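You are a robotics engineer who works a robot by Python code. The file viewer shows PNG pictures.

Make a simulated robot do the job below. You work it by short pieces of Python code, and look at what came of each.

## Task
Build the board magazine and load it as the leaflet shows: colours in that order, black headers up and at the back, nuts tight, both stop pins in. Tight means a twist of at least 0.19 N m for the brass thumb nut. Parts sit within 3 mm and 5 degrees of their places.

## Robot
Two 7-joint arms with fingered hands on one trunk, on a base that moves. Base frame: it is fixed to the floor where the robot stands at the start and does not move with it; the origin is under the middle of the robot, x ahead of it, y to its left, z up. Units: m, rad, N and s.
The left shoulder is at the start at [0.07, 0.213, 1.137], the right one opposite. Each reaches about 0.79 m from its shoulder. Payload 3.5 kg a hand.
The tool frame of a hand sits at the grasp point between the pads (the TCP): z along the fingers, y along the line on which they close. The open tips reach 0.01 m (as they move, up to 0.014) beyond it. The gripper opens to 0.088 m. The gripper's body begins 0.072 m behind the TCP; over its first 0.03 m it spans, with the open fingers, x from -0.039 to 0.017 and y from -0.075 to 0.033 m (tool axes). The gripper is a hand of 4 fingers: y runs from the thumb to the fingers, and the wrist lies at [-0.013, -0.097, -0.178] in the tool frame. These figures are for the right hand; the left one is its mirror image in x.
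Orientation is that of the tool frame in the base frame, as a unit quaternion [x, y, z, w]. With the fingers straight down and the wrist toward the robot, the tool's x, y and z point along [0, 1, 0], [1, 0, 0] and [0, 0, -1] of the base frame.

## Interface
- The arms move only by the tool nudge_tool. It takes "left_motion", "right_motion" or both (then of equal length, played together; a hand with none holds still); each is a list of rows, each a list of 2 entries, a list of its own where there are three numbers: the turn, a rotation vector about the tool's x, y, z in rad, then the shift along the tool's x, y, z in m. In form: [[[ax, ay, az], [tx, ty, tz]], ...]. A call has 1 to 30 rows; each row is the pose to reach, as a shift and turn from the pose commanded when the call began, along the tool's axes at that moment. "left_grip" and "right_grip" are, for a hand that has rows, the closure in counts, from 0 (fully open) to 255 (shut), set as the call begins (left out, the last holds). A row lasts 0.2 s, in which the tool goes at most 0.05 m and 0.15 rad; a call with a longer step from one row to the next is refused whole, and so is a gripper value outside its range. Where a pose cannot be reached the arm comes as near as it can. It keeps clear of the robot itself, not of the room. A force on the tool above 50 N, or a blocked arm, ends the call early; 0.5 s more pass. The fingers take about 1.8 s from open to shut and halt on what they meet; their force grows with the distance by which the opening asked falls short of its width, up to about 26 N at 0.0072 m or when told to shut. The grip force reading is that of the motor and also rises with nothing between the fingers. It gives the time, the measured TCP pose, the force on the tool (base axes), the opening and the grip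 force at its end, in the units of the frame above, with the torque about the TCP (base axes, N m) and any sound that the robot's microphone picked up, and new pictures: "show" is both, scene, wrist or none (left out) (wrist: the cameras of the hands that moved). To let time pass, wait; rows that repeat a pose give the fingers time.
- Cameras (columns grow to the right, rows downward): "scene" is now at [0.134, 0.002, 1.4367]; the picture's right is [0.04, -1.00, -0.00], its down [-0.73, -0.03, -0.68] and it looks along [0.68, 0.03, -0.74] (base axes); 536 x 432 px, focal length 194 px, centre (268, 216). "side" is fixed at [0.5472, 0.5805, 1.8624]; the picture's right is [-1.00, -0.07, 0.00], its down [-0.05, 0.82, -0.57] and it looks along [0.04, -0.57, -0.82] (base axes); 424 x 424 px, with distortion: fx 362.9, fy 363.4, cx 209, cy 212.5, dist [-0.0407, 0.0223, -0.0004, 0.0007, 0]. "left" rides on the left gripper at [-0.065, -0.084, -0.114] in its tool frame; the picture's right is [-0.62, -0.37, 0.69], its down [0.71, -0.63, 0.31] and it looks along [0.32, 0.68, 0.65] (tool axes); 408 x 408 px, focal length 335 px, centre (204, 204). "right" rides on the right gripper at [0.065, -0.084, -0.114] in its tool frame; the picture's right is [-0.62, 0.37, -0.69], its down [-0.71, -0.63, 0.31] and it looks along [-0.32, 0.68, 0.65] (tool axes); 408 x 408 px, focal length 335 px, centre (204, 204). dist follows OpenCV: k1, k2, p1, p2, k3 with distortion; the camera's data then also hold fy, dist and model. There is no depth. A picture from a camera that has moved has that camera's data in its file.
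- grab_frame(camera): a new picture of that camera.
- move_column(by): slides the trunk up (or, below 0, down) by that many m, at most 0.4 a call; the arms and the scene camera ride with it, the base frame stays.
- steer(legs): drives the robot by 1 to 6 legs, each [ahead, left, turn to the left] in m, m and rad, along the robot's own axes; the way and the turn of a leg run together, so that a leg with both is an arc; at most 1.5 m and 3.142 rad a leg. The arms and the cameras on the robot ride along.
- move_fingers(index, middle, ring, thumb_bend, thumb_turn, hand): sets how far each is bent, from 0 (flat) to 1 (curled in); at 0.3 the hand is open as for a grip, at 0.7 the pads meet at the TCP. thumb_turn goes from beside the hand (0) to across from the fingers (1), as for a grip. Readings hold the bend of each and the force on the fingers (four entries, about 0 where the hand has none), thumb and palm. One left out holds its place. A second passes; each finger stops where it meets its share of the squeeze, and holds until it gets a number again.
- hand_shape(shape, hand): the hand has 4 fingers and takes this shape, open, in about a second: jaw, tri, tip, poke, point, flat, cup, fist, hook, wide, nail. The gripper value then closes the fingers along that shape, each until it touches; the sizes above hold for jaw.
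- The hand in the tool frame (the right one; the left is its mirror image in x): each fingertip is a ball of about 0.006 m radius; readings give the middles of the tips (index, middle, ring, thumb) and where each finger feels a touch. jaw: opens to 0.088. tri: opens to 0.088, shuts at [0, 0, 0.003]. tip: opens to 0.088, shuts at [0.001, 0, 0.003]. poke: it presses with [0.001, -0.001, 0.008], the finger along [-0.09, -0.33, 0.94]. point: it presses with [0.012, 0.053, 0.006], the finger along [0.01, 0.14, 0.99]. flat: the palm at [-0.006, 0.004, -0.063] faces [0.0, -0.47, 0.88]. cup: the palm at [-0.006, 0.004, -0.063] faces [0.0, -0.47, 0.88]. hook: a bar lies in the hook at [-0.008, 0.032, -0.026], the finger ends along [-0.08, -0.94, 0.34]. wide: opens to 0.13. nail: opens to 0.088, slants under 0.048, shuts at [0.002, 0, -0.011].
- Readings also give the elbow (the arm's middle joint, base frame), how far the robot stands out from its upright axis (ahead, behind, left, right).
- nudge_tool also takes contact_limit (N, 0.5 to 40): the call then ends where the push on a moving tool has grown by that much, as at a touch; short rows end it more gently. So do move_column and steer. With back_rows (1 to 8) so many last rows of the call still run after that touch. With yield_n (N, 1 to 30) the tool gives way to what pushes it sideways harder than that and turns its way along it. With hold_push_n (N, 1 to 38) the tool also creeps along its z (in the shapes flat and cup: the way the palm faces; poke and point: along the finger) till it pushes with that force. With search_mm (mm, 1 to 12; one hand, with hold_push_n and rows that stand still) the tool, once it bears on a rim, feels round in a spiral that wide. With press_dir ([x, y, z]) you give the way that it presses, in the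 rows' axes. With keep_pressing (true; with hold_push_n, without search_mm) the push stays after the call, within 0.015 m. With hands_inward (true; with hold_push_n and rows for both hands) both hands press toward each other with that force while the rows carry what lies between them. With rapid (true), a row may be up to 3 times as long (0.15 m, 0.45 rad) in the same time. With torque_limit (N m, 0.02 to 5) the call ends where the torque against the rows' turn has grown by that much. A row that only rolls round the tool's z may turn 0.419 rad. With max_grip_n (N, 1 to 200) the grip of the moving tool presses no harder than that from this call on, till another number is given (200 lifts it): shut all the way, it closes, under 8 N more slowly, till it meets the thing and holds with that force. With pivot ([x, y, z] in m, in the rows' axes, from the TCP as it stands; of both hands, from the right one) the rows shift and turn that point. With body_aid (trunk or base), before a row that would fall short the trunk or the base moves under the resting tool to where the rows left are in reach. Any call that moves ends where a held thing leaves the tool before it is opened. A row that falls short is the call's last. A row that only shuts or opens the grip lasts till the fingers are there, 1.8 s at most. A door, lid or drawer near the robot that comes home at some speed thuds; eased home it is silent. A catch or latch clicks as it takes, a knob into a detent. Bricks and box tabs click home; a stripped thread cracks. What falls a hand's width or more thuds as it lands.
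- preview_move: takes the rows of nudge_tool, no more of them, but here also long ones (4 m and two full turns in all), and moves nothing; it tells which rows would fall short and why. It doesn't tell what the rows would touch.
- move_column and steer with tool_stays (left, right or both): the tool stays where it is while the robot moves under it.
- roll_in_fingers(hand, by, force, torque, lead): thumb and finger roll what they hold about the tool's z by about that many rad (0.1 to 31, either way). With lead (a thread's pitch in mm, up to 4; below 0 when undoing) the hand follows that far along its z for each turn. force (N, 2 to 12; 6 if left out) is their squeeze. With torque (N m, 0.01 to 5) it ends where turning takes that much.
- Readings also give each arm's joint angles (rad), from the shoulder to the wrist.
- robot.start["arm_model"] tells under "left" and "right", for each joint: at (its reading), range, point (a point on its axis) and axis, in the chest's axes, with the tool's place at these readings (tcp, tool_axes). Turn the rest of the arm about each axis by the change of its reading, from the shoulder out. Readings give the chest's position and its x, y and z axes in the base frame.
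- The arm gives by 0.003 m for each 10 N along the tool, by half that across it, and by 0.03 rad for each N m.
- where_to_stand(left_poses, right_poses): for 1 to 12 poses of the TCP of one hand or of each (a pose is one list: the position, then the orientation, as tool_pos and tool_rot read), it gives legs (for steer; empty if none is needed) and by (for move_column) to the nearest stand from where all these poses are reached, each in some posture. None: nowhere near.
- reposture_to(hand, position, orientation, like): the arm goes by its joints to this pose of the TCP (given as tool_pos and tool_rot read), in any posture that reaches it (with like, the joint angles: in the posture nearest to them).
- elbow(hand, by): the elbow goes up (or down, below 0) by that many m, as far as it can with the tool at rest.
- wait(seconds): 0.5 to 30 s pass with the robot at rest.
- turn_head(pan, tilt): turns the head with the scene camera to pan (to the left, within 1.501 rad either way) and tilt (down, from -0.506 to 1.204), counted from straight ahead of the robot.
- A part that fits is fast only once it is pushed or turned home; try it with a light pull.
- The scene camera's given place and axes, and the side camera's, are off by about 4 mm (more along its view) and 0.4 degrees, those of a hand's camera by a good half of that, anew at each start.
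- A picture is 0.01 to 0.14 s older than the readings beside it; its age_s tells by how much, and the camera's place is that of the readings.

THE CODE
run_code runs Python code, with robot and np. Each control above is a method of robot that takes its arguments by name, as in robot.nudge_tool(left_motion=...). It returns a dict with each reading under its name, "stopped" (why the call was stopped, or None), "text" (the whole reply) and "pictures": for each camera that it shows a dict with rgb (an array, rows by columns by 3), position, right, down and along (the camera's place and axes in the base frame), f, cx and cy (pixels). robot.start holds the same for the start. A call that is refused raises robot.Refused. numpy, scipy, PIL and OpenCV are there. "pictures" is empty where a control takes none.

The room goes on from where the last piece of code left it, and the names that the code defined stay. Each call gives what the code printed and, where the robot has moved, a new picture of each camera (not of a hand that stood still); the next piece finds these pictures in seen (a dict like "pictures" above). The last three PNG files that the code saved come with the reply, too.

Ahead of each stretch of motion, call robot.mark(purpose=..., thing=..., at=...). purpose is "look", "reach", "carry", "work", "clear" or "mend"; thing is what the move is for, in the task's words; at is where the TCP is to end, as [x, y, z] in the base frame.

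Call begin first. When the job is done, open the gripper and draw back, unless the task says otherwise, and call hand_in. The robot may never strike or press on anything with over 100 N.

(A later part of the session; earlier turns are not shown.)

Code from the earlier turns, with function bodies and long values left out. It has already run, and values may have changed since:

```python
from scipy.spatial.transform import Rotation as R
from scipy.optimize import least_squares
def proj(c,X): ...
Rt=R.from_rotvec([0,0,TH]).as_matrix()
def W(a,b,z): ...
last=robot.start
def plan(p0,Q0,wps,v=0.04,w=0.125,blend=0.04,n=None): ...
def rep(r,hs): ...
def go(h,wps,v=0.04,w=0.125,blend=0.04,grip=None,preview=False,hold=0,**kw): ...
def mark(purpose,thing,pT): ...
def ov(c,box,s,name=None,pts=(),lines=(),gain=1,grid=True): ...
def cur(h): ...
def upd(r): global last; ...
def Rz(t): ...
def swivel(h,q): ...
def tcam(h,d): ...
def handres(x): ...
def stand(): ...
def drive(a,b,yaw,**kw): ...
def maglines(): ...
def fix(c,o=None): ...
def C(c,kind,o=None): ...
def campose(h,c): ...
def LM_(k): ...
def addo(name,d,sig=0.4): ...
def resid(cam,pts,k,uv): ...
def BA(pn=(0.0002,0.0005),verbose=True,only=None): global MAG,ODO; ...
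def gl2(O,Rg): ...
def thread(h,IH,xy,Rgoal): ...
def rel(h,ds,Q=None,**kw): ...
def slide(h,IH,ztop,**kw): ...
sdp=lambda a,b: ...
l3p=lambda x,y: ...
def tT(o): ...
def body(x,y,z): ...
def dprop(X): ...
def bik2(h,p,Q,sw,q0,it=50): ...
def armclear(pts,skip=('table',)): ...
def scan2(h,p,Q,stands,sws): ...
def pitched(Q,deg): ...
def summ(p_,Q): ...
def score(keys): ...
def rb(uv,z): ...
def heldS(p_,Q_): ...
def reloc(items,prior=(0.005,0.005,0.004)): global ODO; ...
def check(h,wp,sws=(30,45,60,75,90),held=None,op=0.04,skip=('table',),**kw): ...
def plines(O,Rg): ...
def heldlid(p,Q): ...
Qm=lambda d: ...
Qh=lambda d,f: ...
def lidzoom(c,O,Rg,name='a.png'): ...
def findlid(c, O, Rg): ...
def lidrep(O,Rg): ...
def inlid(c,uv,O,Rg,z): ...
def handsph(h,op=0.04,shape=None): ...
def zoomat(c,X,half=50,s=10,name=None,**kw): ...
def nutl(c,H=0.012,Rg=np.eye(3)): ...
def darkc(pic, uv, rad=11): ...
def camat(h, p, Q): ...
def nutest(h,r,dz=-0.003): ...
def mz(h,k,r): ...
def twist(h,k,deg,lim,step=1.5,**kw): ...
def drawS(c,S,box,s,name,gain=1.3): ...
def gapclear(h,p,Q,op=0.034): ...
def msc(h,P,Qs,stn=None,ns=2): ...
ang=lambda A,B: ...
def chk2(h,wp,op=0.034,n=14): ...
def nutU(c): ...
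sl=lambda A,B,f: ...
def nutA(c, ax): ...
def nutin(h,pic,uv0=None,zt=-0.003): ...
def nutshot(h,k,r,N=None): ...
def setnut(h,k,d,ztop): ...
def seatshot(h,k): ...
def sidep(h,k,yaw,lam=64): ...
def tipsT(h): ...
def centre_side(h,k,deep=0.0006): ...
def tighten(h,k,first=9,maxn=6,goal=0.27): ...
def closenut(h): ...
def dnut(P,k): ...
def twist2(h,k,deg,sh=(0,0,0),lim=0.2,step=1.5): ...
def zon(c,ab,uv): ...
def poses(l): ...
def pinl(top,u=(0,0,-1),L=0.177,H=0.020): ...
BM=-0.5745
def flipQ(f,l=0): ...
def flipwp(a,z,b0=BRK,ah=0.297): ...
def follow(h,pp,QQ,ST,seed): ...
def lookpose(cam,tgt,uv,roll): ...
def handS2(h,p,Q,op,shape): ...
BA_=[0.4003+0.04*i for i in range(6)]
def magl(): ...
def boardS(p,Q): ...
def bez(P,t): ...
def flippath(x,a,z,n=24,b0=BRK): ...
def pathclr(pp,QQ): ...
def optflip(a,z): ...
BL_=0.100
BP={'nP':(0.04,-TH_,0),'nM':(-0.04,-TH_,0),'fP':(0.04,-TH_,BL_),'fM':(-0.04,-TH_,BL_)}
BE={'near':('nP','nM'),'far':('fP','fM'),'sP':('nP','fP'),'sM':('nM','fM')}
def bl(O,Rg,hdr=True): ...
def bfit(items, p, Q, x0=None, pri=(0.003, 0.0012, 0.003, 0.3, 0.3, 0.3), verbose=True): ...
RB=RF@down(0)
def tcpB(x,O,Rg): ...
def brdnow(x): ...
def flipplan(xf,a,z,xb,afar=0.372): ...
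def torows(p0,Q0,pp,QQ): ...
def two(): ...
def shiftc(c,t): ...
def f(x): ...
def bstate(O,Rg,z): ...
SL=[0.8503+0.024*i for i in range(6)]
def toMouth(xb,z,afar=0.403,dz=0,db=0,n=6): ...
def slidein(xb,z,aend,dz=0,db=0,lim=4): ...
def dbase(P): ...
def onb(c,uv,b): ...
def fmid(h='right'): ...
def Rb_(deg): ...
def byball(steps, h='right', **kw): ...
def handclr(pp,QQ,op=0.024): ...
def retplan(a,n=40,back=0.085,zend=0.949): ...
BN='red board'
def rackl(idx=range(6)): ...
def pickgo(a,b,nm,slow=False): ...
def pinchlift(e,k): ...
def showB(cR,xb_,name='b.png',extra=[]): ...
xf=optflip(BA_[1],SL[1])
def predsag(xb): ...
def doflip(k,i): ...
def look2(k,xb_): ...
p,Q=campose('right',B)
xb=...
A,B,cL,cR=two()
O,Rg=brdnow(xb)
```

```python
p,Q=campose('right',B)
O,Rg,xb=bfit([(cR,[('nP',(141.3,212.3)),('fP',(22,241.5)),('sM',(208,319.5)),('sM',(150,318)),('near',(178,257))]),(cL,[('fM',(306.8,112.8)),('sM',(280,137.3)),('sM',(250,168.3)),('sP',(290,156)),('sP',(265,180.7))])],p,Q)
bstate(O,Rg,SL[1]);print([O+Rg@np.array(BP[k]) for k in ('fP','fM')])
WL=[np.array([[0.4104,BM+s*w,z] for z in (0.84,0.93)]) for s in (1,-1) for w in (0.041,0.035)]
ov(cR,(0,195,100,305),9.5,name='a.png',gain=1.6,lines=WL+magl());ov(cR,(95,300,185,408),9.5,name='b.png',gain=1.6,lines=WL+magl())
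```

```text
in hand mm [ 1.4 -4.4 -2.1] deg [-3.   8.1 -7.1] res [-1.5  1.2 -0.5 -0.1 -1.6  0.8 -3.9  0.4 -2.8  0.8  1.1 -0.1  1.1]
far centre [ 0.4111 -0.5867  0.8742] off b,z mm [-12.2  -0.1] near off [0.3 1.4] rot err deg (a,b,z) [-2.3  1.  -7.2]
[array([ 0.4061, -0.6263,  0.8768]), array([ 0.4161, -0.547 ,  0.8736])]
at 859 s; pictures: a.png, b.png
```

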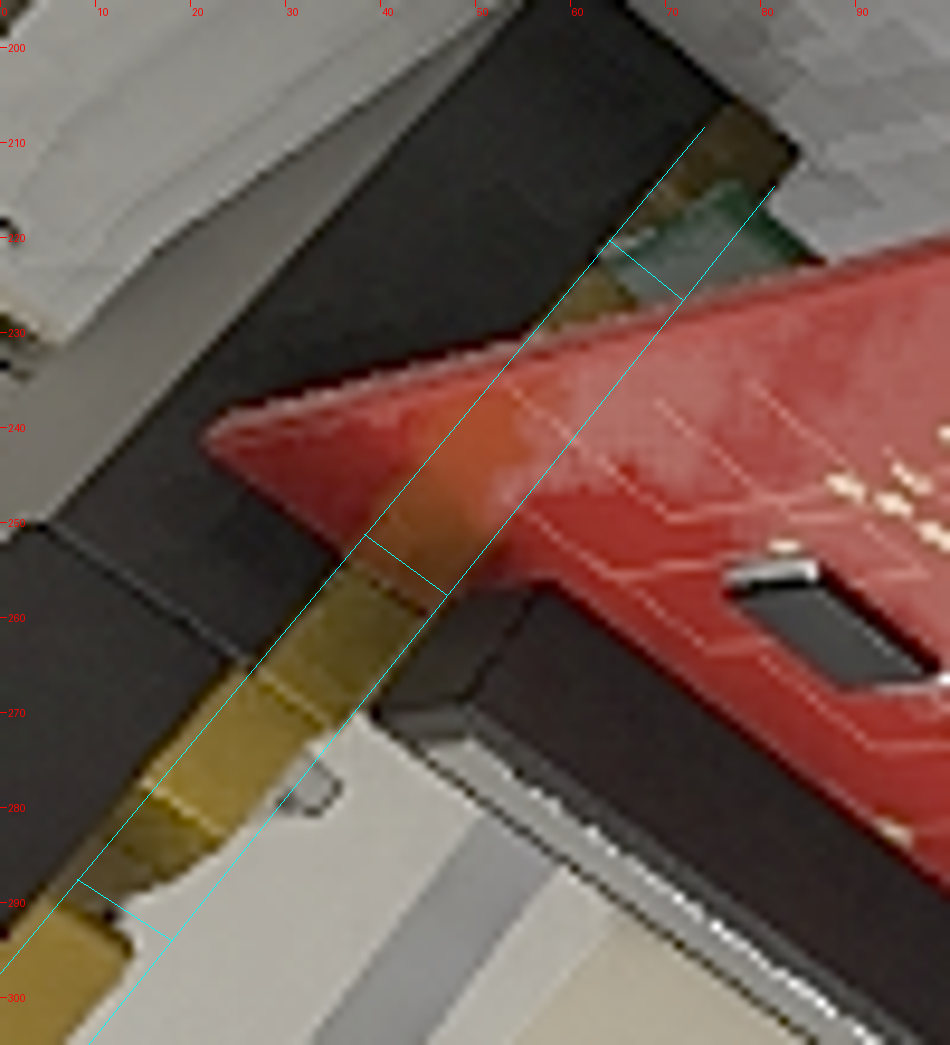

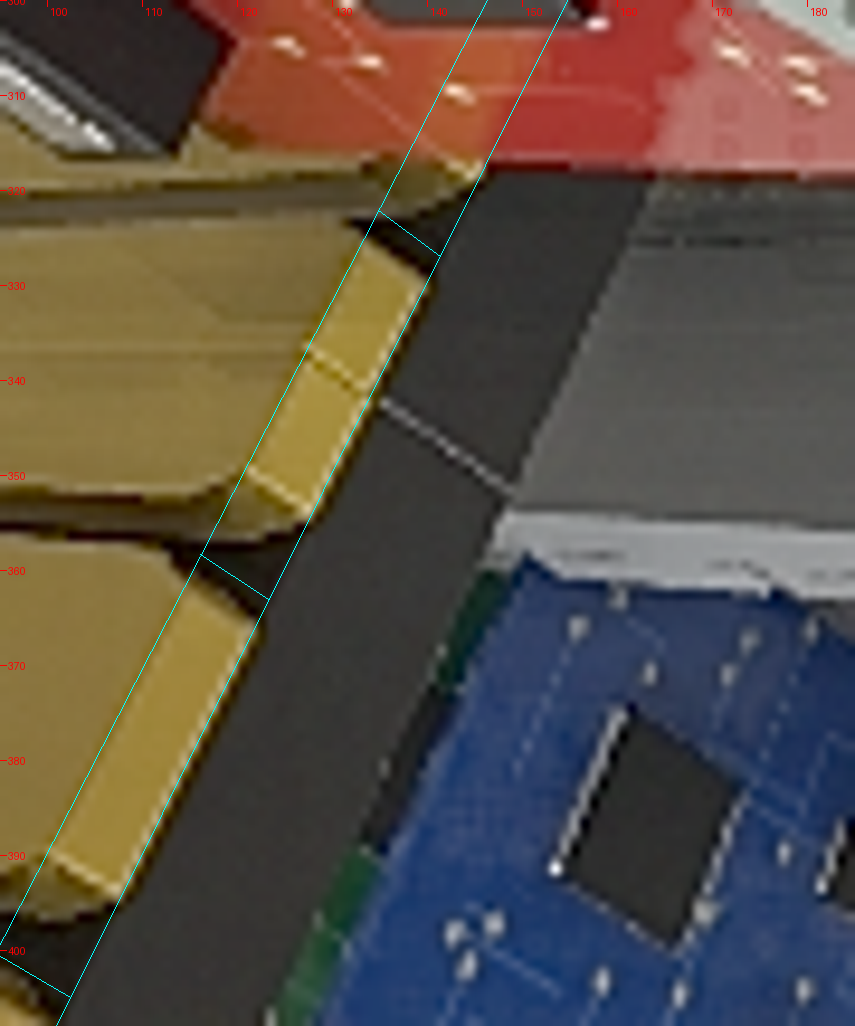

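```python
from scipy.ndimage import map_coordinates
AF=0.4104;WH=0.0411
def samp(c,P):
    uv=proj(c,np.array(P)@Rt.T);I=c['rgb'].astype(float);ok=(uv>1).all(1)&(uv<406).all(1)
    return np.stack([map_coordinates(I[...,k],[uv[:,1]-0.5,uv[:,0]-0.5],order=1) for k in range(3)],1),uv,ok
def walls(c):
    out=[]
    for s in (1,-1):
        for k in range(-1,6):
            for dz in (0.007,0.010,0.014,0.017):
                z=SL[0]+0.024*k+dz
                if not 0.839<z<0.98: continue
                w=np.linspace(0.047,0.0365,43);col,uv,ok=samp(c,np.c_[np.full(43,AF),BM+s*w,np.full(43,z)])
                if not ok.all(): continue
                Y=col[:,:2].mean(1)-col[:,2];o=col[:8].mean(0);i=col[-7:].mean(0)
                if o.max()>75 or np.ptp(o)>14 or i[1]-i[2]<22 or not 0.68<i[1]/i[0]<0.95: continue
                L=col.mean(1);lo,hi=L[:8].mean(),L[-7:].mean()
                if hi-lo<14: continue
                th=(lo+hi)/2;j=np.where(L<th)[0].max()
                if j>=42: continue
                f=(th-L[j])/(L[j+1]-L[j]);out.append((s,z,w[j]+f*(w[j+1]-w[j]),uv[j]+f*(uv[j+1]-uv[j])))
    return out
wl_=walls(cR);print([(s,round(z,3),round(w*1000,1)) for s,z,w,_ in wl_])
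def bfit2(cR,obsR,cL,obsL,p,Q,pri=(0.004,0.0012,0.004,0.3,0.3,0.3)):
    PV=np.array([0,0,0.0125]);nom=np.array([0,-0.0015,0.003,0,0,0]);wl=walls(cR);ns={s:max(1,sum(w[0]==s for w in wl)) for s in (1,-1)}
    def pose(x): Rb=R.from_rotvec(x[3:6]).as_matrix();return p+x[6:]+Q@(x[:3]-Rb@PV),Q@Rb
    def line(a,b,uv): n=np.array([-(b-a)[1],(b-a)[0]]);return n@(a-uv)/np.linalg.norm(n)
    def res(x):
        O,Rg=pose(x);out=[];c1=shiftc(cR,x[6:])
        for c,obs in ((c1,obsR),(cL,obsL)):
            for k,uv in obs:
                if k in BP: out+=list(proj(c,(O+Rg@np.array(BP[k]))@Rt.T)-uv)
                else: out.append(line(*[proj(c,(O+Rg@np.array(BP[j]))@Rt.T) for j in BE[k]],uv))
        ww=[line(proj(c1,W(AF,BM+s*WH,z-0.005)),proj(c1,W(AF,BM+s*WH,z+0.005)),uv)*np.sqrt(2/ns[s]) for s,z,w,uv in wl]
        return np.r_[out,ww,0.5*(x[:6]-nom)/np.array(pri),0.5*x[6:]/0.0015]
    s=least_squares(res,np.r_[nom,0,0,0],x_scale=[1e-3]*3+[1e-2]*3+[1e-3]*3);O,Rg=pose(s.x);n=len(s.fun)-9-len(wl)
    print('in hand mm',np.round(s.x[:3]*1000,1),'deg',np.round(np.degrees(s.x[3:6]),1),'shift',np.round(s.x[6:]*1000,1),'res',np.round(s.fun[:n],1),'walls',ns,[round(float(np.mean([f for f,w in zip(s.fun[n:],wl) if w[0]==q] or [0])*np.sqrt(ns[q]/2)),1) for q in (1,-1)])
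    return O,Rg,s.x[:6],s.x[6:]
O,Rg,xb,dt=bfit2(cR,[('nP',(141.3,212.3)),('fP',(21.6,241.5)),('sM',(208,319.5)),('sM',(150,317.5)),('near',(178,257))],cL,[('fM',(306.8,112.8)),('sM',(280,137.3)),('sM',(250,168.3)),('sP',(290,156)),('sP',(265,180.7))],p,Q)
bstate(O,Rg,SL[1]);print([O+Rg@np.array(BP[k]) for k in ('fP','fM')])
ov(shiftc(cR,dt),(15,195,225,345),5,name='b.png',gain=1.3,lines=bl(O,Rg,False)+magl());zoomat(cL,[0.385,BM,SL[1]],52,9.5,name='a.png',lines=bl(O,Rg,False)+magl(),gain=1.3)
```

```text
[(1, 0.881, np.float64(41.0)), (1, 0.884, np.float64(40.8)), (1, 0.888, np.float64(41.2)), (1, 0.891, np.float64(41.3)), (1, 0.905, np.float64(41.3)), (1, 0.908, np.float64(41.2)), (1, 0.912, np.float64(41.3)), (1, 0.915, np.float64(41.2)), (-1, 0.881, np.float64(40.9)), (-1, 0.884, np.float64(40.8)), (-1, 0.888, np.float64(41.8)), (-1, 0.891, np.float64(42.0))]
in hand mm [ 1.1 -3.6 -0.5] deg [-2.6  8.5 -6.9] shift [-2.4 -0.6 -0.1] res [-1.5  1.2 -0.7 -0.2 -1.4  0.3 -3.5 -0.1 -2.1  0.6  0.6 -0.4  0.5] walls {1: 8, -1: 4} [1.1, -1.0]
far centre [ 0.4103 -0.5875  0.8739] off b,z mm [-13.   -0.4] near off [0.2 0.5] rot err deg (a,b,z) [-2.   0.6 -7.6]
[array([ 0.4051, -0.6271,  0.8764]), array([ 0.4156, -0.5478,  0.8735])]
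box (234, 91, 338, 195) scale 9.5
at 859 s; pictures: b.png, a.png
```

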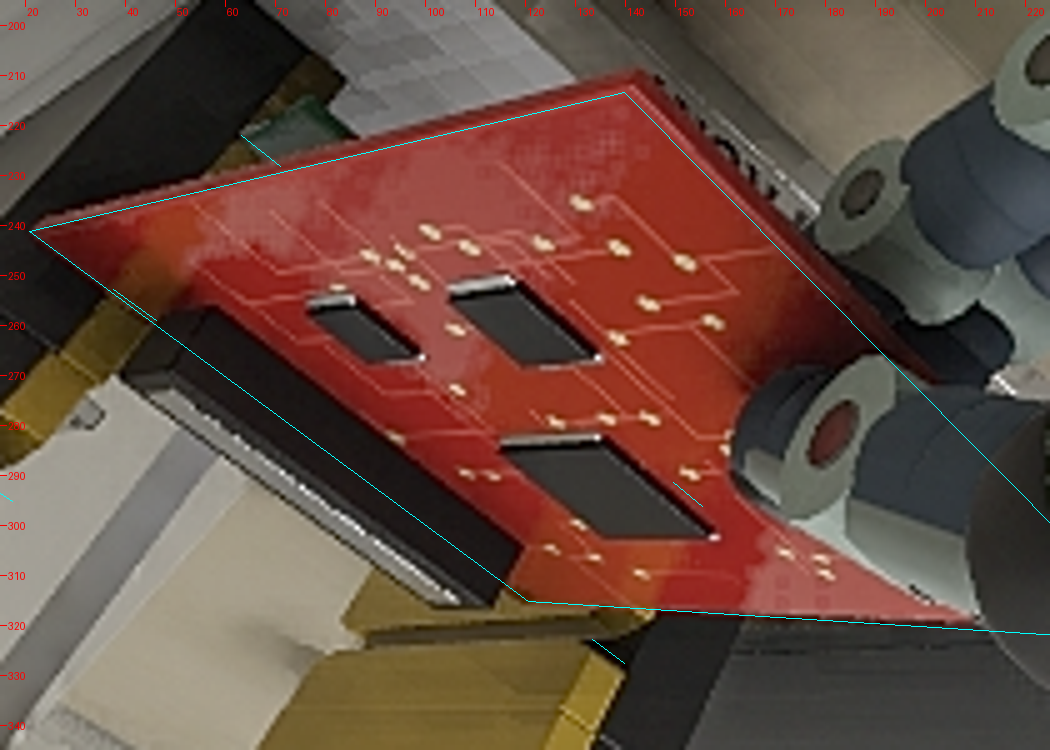

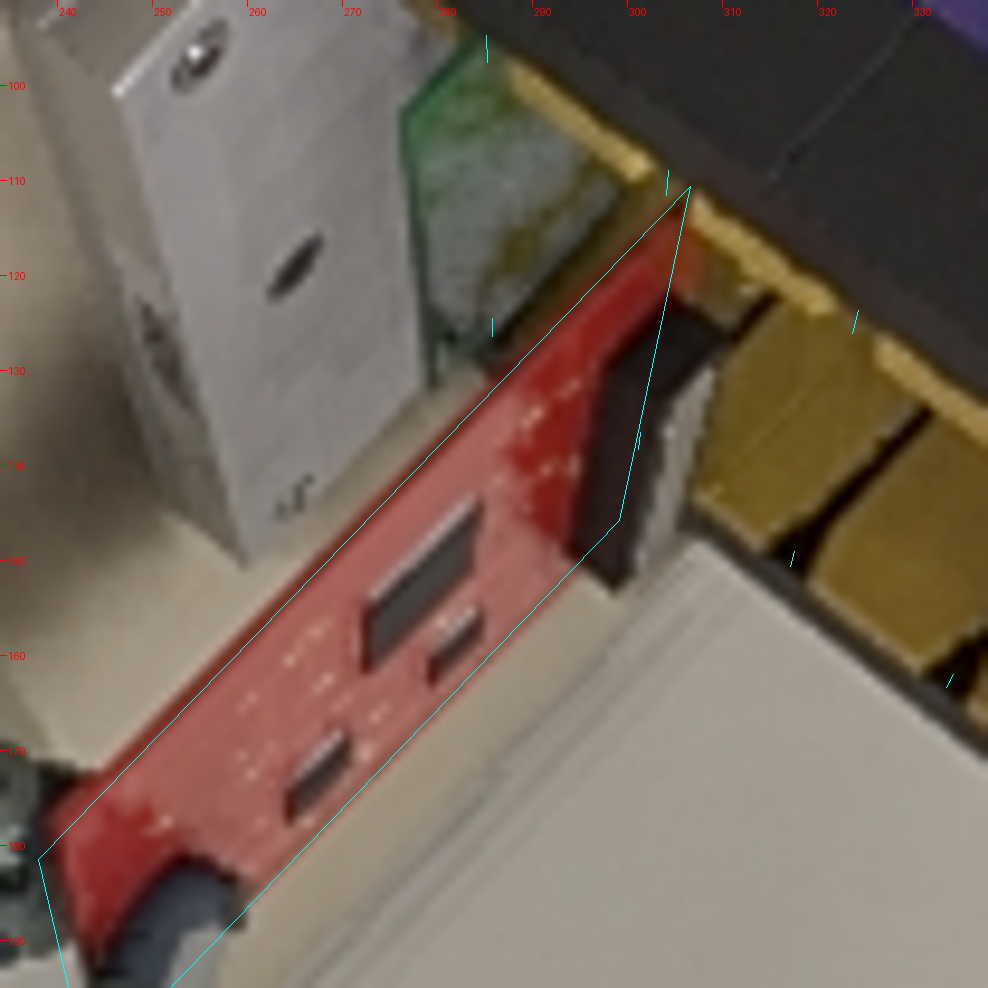

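```python
O,Rg,xb,dt=bfit2(cR,[('nP',(141.3,212.3)),('fP',(21.6,241.5)),('sM',(208,319.5)),('sM',(150,317.5)),('near',(178,257))],cL,[('sM',(304,114.8)),('sM',(280,137.3)),('sM',(250,168.3)),('sP',(290,156)),('sP',(265,180.7))],p,Q)
bstate(O,Rg,SL[1]);print([O+Rg@np.array(BP[k]) for k in ('fP','fM')])
ov(shiftc(cR,dt),(15,195,225,345),5,name='b.png',gain=1.3,lines=bl(O,Rg,False)+magl())
```

```text
in hand mm [-0.5 -0.2  6.1] deg [-1.3  9.3 -5.9] shift [0.6 0.3 2.6] res [-1.2  1.3 -0.3 -0.2 -0.5  0.2 -2.   0.2  0.9 -0.1 -0.8 -0.7] walls {1: 8, -1: 4} [0.1, -0.0]
far centre [ 0.4198 -0.5858  0.8754] off b,z mm [-11.3   1.1] near off [ 3.4 -0.1] rot err deg (a,b,z) [-1.  -0.6 -8.4]
[array([ 0.414 , -0.6253,  0.877 ]), array([ 0.4257, -0.5462,  0.8757])]
at 859 s; pictures: b.png
```

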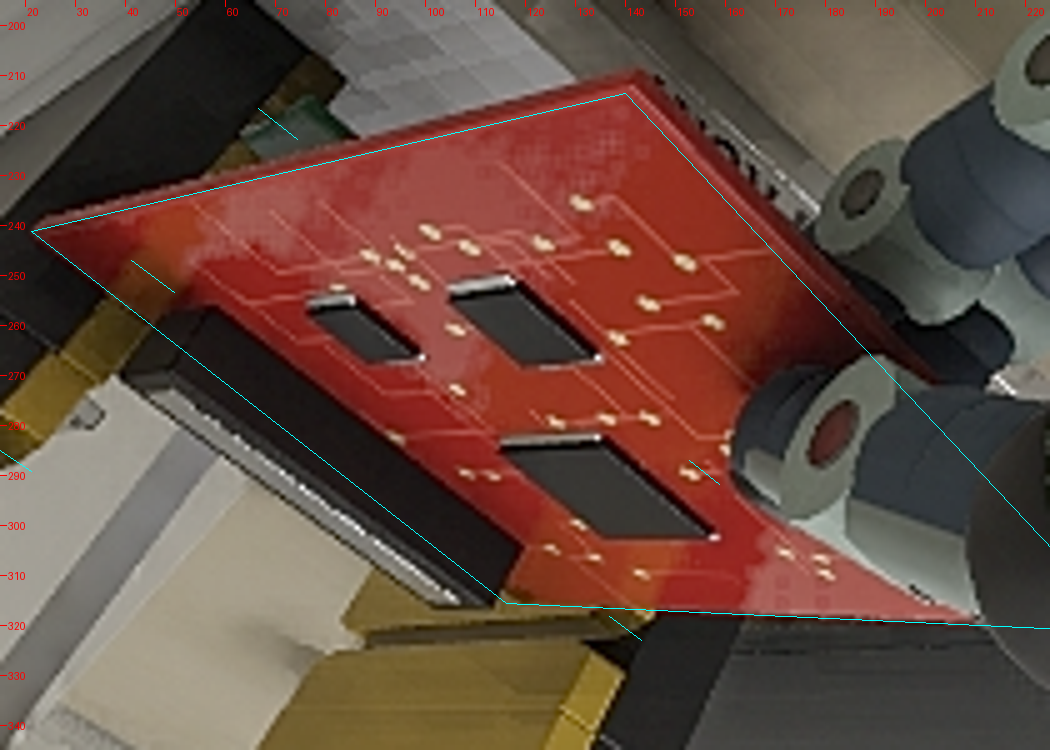

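```python
O,Rg,xb,dt=bfit2(cR,[('nP',(141.0,212.5)),('fP',(21.6,241.5)),('sM',(208,319.5)),('sM',(150,317.5)),('near',(178,258))],cL,[('sM',(304,114.8)),('sM',(280,137.3)),('sM',(250,168.3)),('sP',(290,156)),('sP',(265,180.7))],p,Q,pri=(0.002,0.0005,0.0005,0.3,0.3,0.3))
bstate(O,Rg,SL[1]);print([O+Rg@np.array(BP[k]) for k in ('fP','fM')])
def yawB(d): return Rz(np.radians(d))@RB
def moveB(xb,steps,dt=np.zeros(3),**kw):
    # steps: (far-edge centre, board orientation)
    p,Q=cur('right');L=[tcpB(xb,np.array(f)-dt-Rs@[0,0,BL_],Rs) for f,Rs in steps]
    r=upd(robot.nudge_tool(right_motion=torows(p,Q,[l[0] for l in L],[l[1] for l in L]),**kw));rep(r,['right']);return r
f0=O+Rg@[0,0,BL_];f1=np.array([0.404,BM-0.001,SL[1]]);R1=yawB(-3)
mark('mend',BN,tcpB(xb,f1-R1@[0,0,BL_],R1)[0])
r=moveB(xb,[(f0+[-0.004,0,0],Rg),(f0+[-0.010,0.002,0],sl(Rg,R1,0.2)),(f1+[-0.001,-0.005,0],sl(Rg,R1,0.6)),(f1+[-0.001,-0.001,0],sl(Rg,R1,0.9)),(f1,R1)],dt)
A,B,cL,cR=look2(1,xb);bstate(*brdnow(xb),SL[1])
```

```text
in hand mm [ 0.1 -1.6  3.8] deg [-1.9  9.  -6.3] shift [0.6 0.3 1.6] res [-1.4  1.4 -0.4 -0.2 -0.9  0.2 -2.8 -0.4  0.8  0.1 -0.7 -0.2] walls {1: 8, -1: 4} [0.1, -0.0]
far centre [ 0.4176 -0.586   0.8748] off b,z mm [-11.5   0.5] near off [2.5 0.3] rot err deg (a,b,z) [-1.4 -0.1 -8.1]
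[array([ 0.4119, -0.6256,  0.8768]), array([ 0.4232, -0.5464,  0.8748])]
right t860.0 T [ 0.3105 -0.5729  0.8709] F [ 0.5  0.2 -0.1] M [0.01 0.02 0.03] w 0.0 gf 11.2 ff [5.6, 4.2, 0.0, 0.0, 9.4, 0.0] q [ 1.45  1.14  0.44  1.53 -0.64 -0.14  1.58] stopped: None
    right_touch: [[0.0054, -0.0009, 0.0043], [-0.0073, -0.0004, 0.0027], -, [0.0005, -0.0027, 0.0015]] | right joints allow a turn about the tool's z of: [1.396, -2.094]
box (223, 102, 327, 206) scale 9.5
far centre [ 0.4031 -0.5764  0.8733] off b,z mm [-1.9 -1. ] near off [ 3.  -0.9] rot err deg (a,b,z) [ 0.2  0.1 -2.8]
at 860 s; pictures: scene, right, side, b.png, a.png
```

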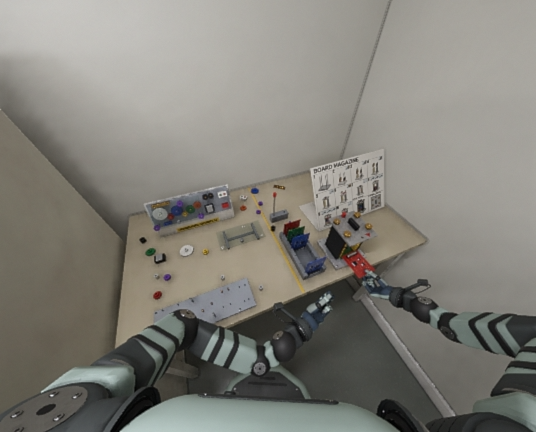

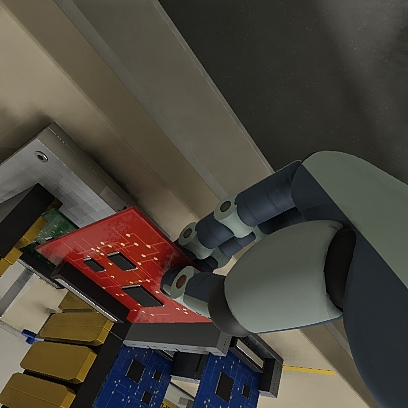

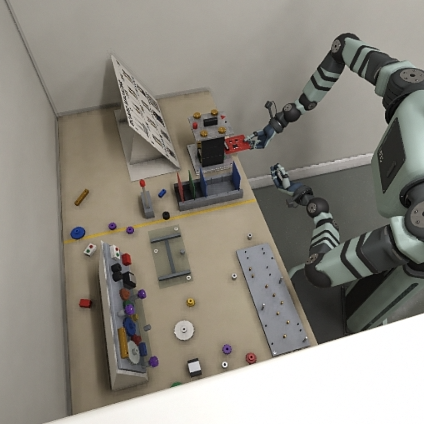

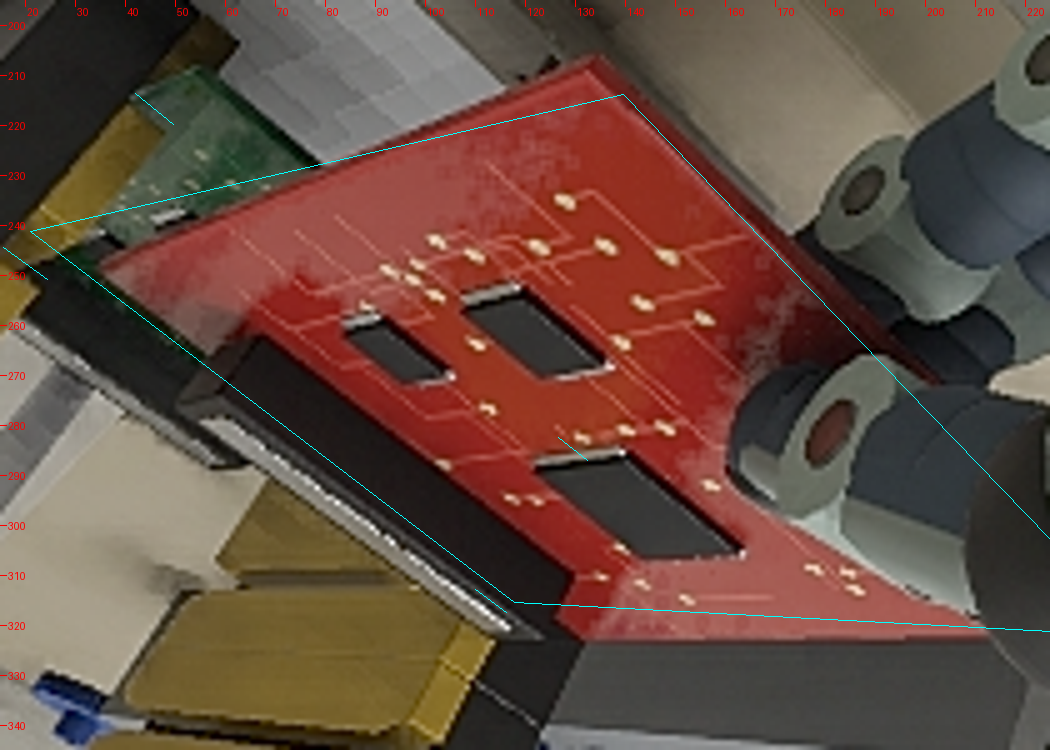

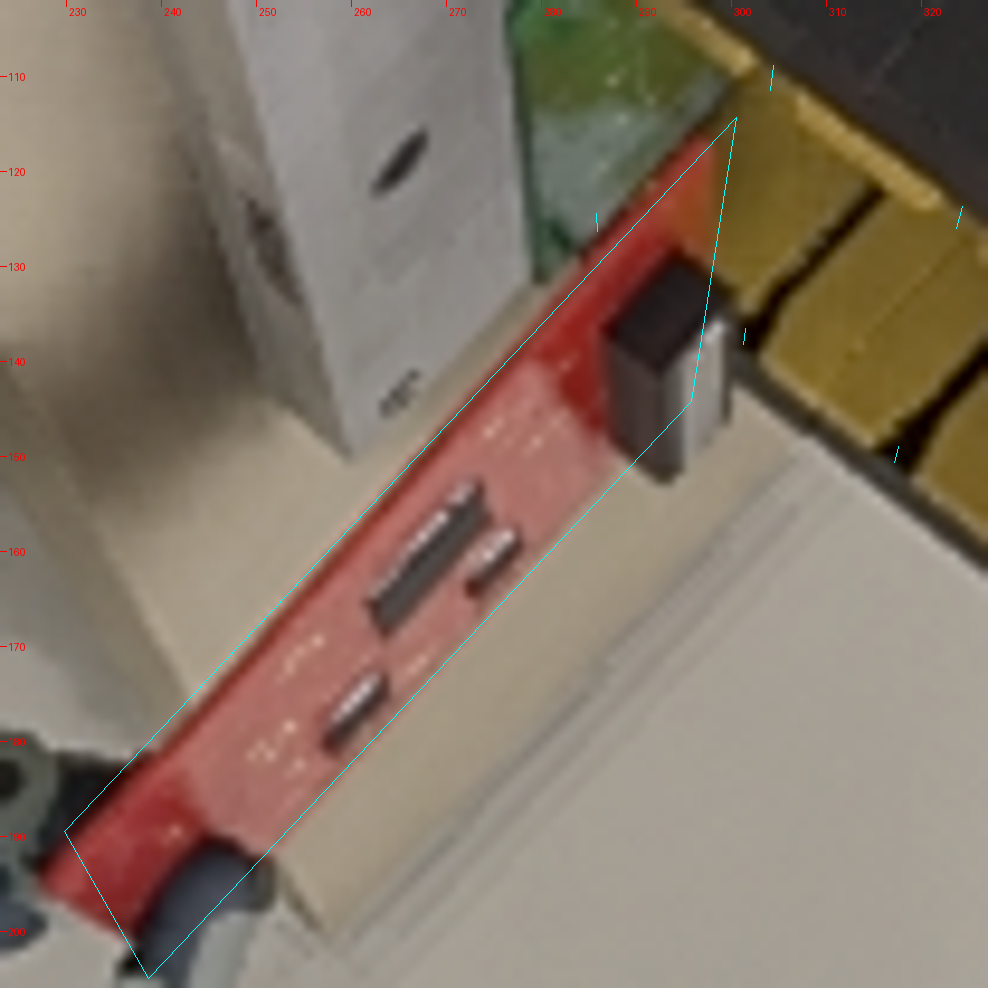

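```python
p,Q=campose('right',B);PRI=(0.003,0.0008,0.0012,0.3,0.3,0.3)
O,Rg,xb,dt=bfit2(cR,[('nP',(132.6,209.6)),('fP',(35.8,249)),('fM',(131.5,322.8)),('sM',(209,322.7)),('near',(178,255.5))],cL,[('fM',(298.3,115.6)),('sM',(270,146.3)),('sM',(245,176)),('nM',(227.5,196)),('sP',(283,155.5)),('sP',(255,189))],p,Q,pri=PRI)
bstate(O,Rg,SL[1])
f0=O+Rg@[0,0,BL_];f1=np.array([0.405,BM-0.0008,SL[1]]);R1=yawB(-2.5)
r=moveB(xb,[(f0+(f1-f0)*[s*s,s,s],sl(Rg,R1,s)) for s in (0.2,0.55,0.85,1,1)],dt)
A,B,cL,cR=look2(1,xb);bstate(*brdnow(xb),SL[1])
```

```text
in hand mm [ 0.2 -1.3  3.1] deg [-2.9  2.7 -4.4] shift [-0.5 -0.3  1.4] res [-0.5  0.8 -0.6 -0.1  0.6 -0.2 -0.1 -1.  -0.4  0.1  0.9  0.2  0.6 -0.2 -0.2 -1.3] walls {1: 8, -1: 4} [0.1, -0.1]
far centre [ 0.4019 -0.5671  0.8734] off b,z mm [ 7.4 -0.9] near off [1.1 0.4] rot err deg (a,b,z) [1.9 0.8 3.6]
right t861.1 T [ 0.3142 -0.5706  0.8723] F [ 0.5 -0.2 -0.7] M [ 0.03 -0.    0.  ] w 0.0 gf 10.9 ff [5.6, 4.2, 0.0, 0.0, 9.4, 0.0] q [ 1.43  1.14  0.45  1.61 -0.66  0.02  1.57] stopped: None
    right_touch: [[0.0061, -0.0013, 0.0046], [-0.0069, 0.0001, 0.0036], -, [0.001, -0.0023, 0.0015]] | right joints allow a turn about the tool's z of: [1.047, -1.222]
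box (223, 100, 327, 204) scale 9.5
far centre [ 0.4044 -0.5732  0.8729] off b,z mm [ 1.3 -1.4] near off [ 5.3 -1.5] rot err deg (a,b,z) [ 0.3 -0.1 -2.3]
at 861 s; pictures: scene, right, side, b.png, a.png
```

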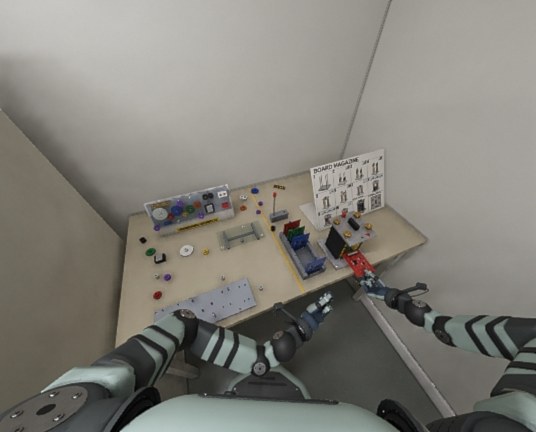

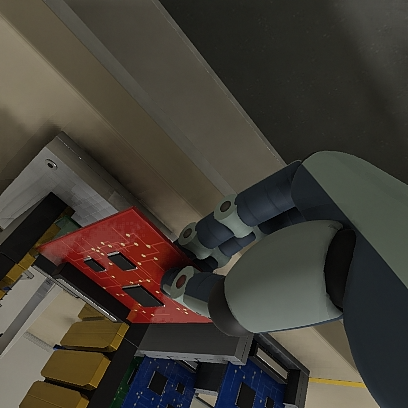

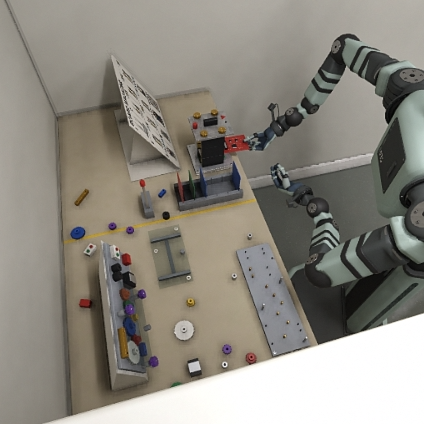

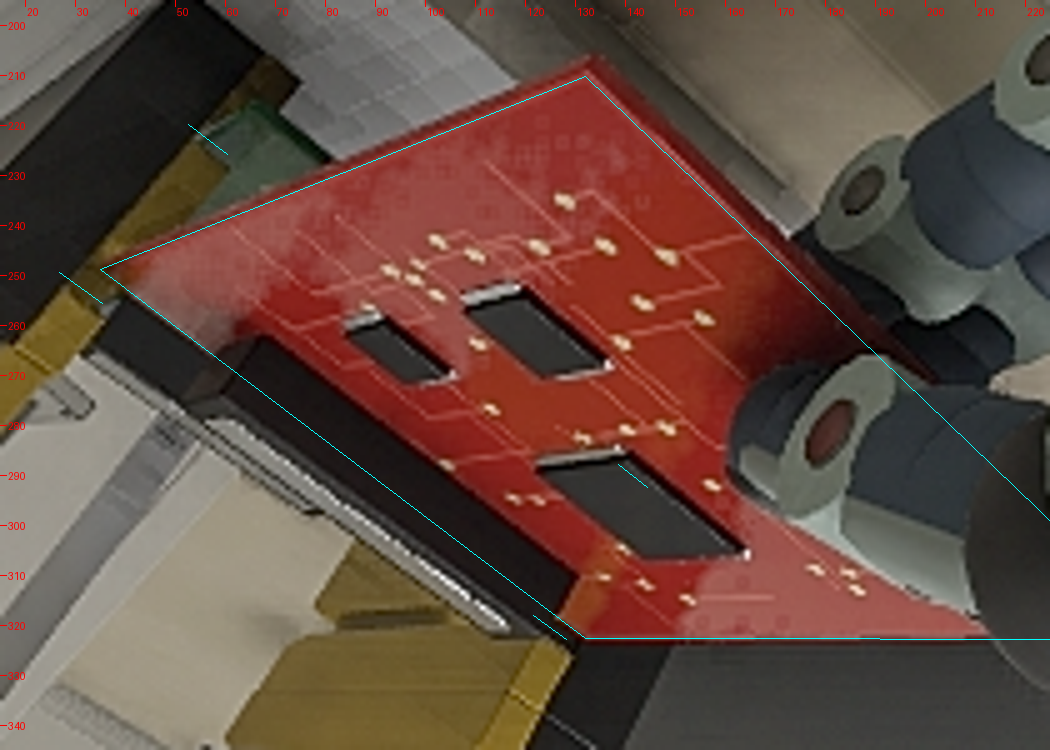

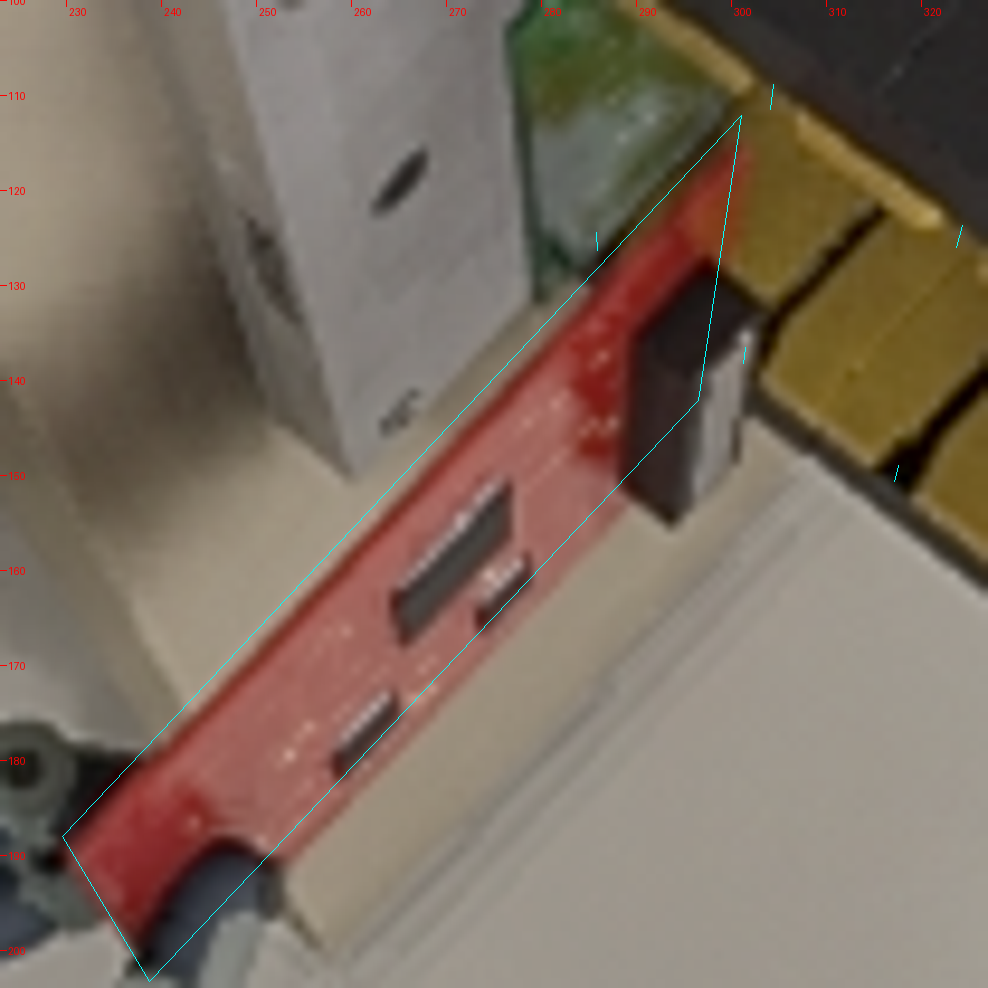

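```python
p,Q=campose('right',B)
O,Rg,xb,dt=bfit2(cR,[('nP',(132.6,209.6)),('fP',(35.8,249)),('fM',(131.5,322.8)),('sM',(209,322.7)),('near',(178,255.5))],cL,[('fM',(302.3,114)),('sM',(275,141.5)),('sM',(245,175)),('nM',(229.3,191)),('sP',(285,157)),('sP',(255,189))],p,Q,pri=PRI)
bstate(O,Rg,SL[1]);print([O+Rg@np.array(BP[k]) for k in ('fP','fM')])
def enter(k,aend,O,Rg,xb,dt,lim=4,pre=0):
    z=SL[k];f0=O+Rg@[0,0,BL_];R1=yawB(-2.5);st=[]
    f1=np.array([0.406,BM-0.0012,z])
    for s in np.linspace(0,1,pre+2)[1:]: st.append((f0+(f1-f0)*[s*s,min(1,s*1.3),min(1,s*1.3)],sl(Rg,R1,min(1,s*1.3))))
    st+=[([0.4085,BM-0.0012,z],R1),([0.4105,BM-0.001,z],R1),([0.4112,BM+0.0004,z],R1),([0.4116,BM+0.0016,z],R1),([0.4135,BM+0.0018,z],yawB(-2.2)),([0.417,BM+0.0014,z],yawB(-1.5)),([0.421,BM+0.0008,z],yawB(-0.7))]
    st+=[([a,BM+0.0002,z],RB) for a in np.r_[np.arange(0.426,aend-0.002,0.005),aend]]
    mark('carry',BN,tcpB(xb,np.array(st[-1][0])-[BL_,0,0],RB)[0])
    return moveB(xb,st,dt,contact_limit=lim)
r=enter(1,0.470,O,Rg,xb,dt)
A,B,cL,cR=two();O,Rg=brdnow(xb);bstate(O,Rg,SL[1])
showB(cR,xb,extra=magl());zoomat(cL,[0.385,BM,SL[1]],52,9.5,name='a.png',lines=bl(O,Rg,False)+magl(),gain=1.3)
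```

```text
in hand mm [ 0.4 -1.7  2.5] deg [-3.   2.6 -4.3] shift [-0.1 -1.6  1.2] res [-0.5  0.5 -0.6 -0.2  0.8  0.  -0.4 -1.1 -0.7  0.4  0.8 -0.3  1.2 -1.  -0.4 -0.4] walls {1: 8, -1: 6} [0.7, -0.4]
far centre [ 0.4036 -0.575   0.8743] off b,z mm [-0.5  0. ] near off [3.4 0. ] rot err deg (a,b,z) [ 0.3 -0.  -2.2]
[array([ 0.4021, -0.6149,  0.8751]), array([ 0.4052, -0.535 ,  0.8755])]
right t865.4 T [ 0.3813 -0.574   0.8716] F [-0.5  0.6 -0.2] M [0.01 0.05 0.03] w 0.0 gf 10.8 ff [5.2, 4.9, 0.0, 0.0, 9.5, 0.1] q [ 1.41  0.98  0.53  1.44 -0.57  0.01  1.7 ] stopped: None
    right_touch: [[0.0072, -0.0018, 0.0037], [-0.0073, 0.0002, 0.0032], -, [0.0003, -0.0033, 0.0013]] | right joints allow a turn about the tool's z of: [1.222, -2.443]
far centre [ 0.4723 -0.5745  0.8725] off b,z mm [-0.  -1.8] near off [ 0.8 -1.1] rot err deg (a,b,z) [ 0.1  0.4 -0.5]
box (234, 91, 338, 195) scale 9.5
at 865 s; pictures: scene, right, side, b.png, a.png
```

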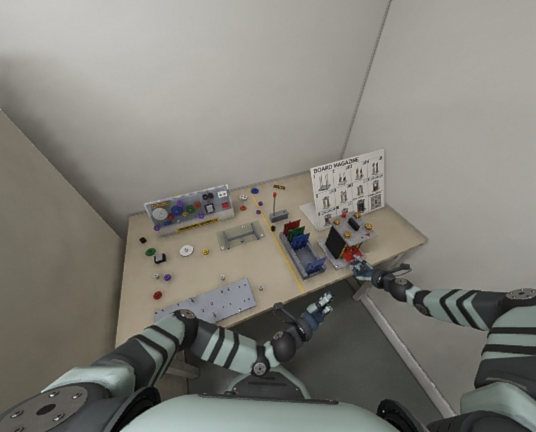

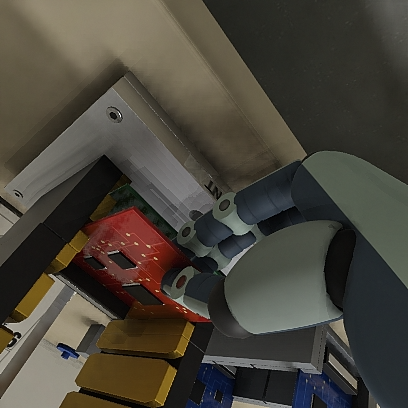

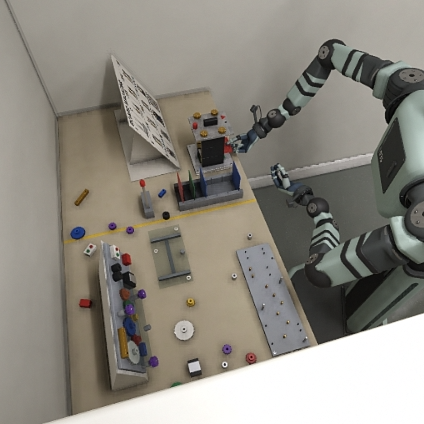

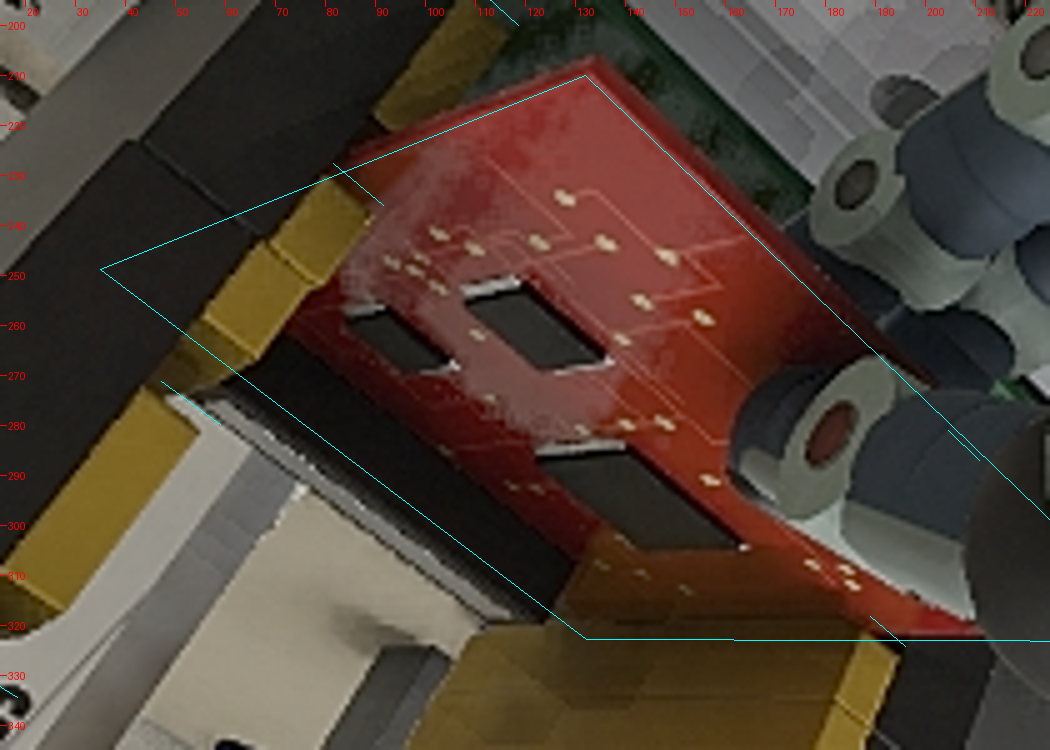

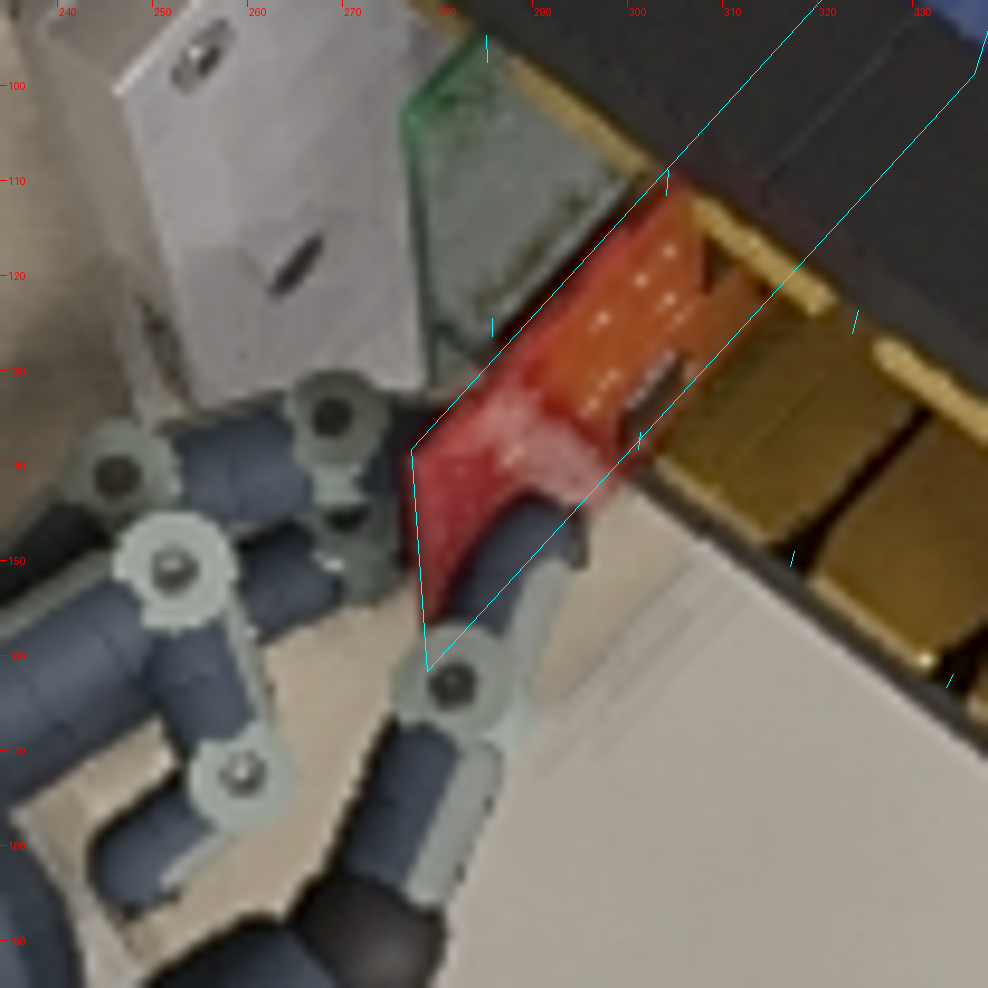

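```python
def release_push(k,xb,g=208,pitch=0,zoff=0.0):
    O,Rg=brdnow(xb);ae=O[0];p,Q=cur('right');z=SL[k]
    t=np.array(last['right_fingertips']);yb=0.0137 if g==208 else None
    off=Q@np.array([0,0.0137,0.003])   # finger balls when open
    back=np.array([ae-0.0135,BM,z-0.0137]);up=np.array([ae-0.013,BM,z+zoff])
    pts=[p+off,p+off,p+off,p+off+[-0.004,0,0],p+off+[-0.013,0,0],back+[0.002,0,0],back+[0,0,0.004],up-[0,0,0.003],up]
    mark('reach',BN,up-off)
    r=upd(robot.nudge_tool(right_motion=torows(p,Q,[x-off for x in pts],[Q]*len(pts)),right_grip=g));rep(r,['right']);m=fmid();print('ball',m,r['right_fingertips'])
    return r
def pushhome(k,zoff=0.0,pitch=0):
    m=fmid();As=np.r_[np.arange(m[0]+0.004,0.390,0.005),np.arange(0.391,0.4005,0.0015)]
    mark('work',BN,[0.393,BM,SL[k]+0.013])
    r=byball([([a,BM,SL[k]+zoff],min(pitch,(i+1)*pitch/4)) for i,a in enumerate(As)],contact_limit=2.5)
    A,B,cL,cR=two();Oh=np.array([0.4,BM,SL[k]-0.0005])
    zoomat(cL,[0.39,BM,SL[k]],45,10.5,name='a.png',lines=bl(Oh,RB,False),gain=1.3,pts=[fmid()]);ov(cR,(20,180,250,360),4.4,name='b.png',gain=1.3,lines=bl(Oh,RB,False));return r
r=release_push(1,xb)
A,B,cL,cR=two();zoomat(cL,[0.385,BM,SL[1]],45,8,name='c.png',lines=magl(),gain=1.3,pts=[fmid()])
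r=pushhome(1)
```

```text
right t868.6 T [ 0.3548 -0.5755  0.8869] F [-0.2  0.2  0.7] M [-0.02 -0.   -0.01] w 0.0171 gf 0.1 ff [0.0, 0.0, 0.0, 0.0, 0.0, 0.0] q [ 1.5   1.08  0.48  1.56 -0.56 -0.01  1.63] stopped: None
    right joints allow a turn about the tool's z of: [1.571, -1.396]
ball [ 0.3585 -0.574   0.8731] [[0.0071, 0.0132, 0.0034], [-0.007, 0.014, 0.0041], [-0.0207, -0.0062, -0.0462], [-0.0004, -0.0152, 0.0022]]
box (241, 98, 331, 188) scale 8
right t871.8 T [ 0.3921 -0.576   0.8909] F [-0.2 -0.2  0.3] M [-0.02  0.04  0.01] w 0.017 gf 0.0 ff [0.6, 0.3, 0.0, 0.0, 0.0, 0.1] q [ 1.48  0.99  0.53  1.47 -0.52  0.    1.71] stopped: stopped in row 13 (right hand): the force on the tool changed by as much as was asked; the commanded pose now lies on the row's line, as far along as the tool got
    right_touch: [[0.0084, 0.0166, 0.0076], [-0.0037, 0.0179, 0.0082], -, -] | right joints allow a turn about the tool's z of: [1.396, -2.618] | stopped in row 13 (right hand): the force on the tool changed by as much as was asked; the commanded pose now lies on the row's line, as far along as the tool got
ball [ 0.3949 -0.5754  0.8773]
box (245, 94, 335, 184) scale 10.5
at 872 s; pictures: scene, right, side, c.png, a.png, b.png
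```

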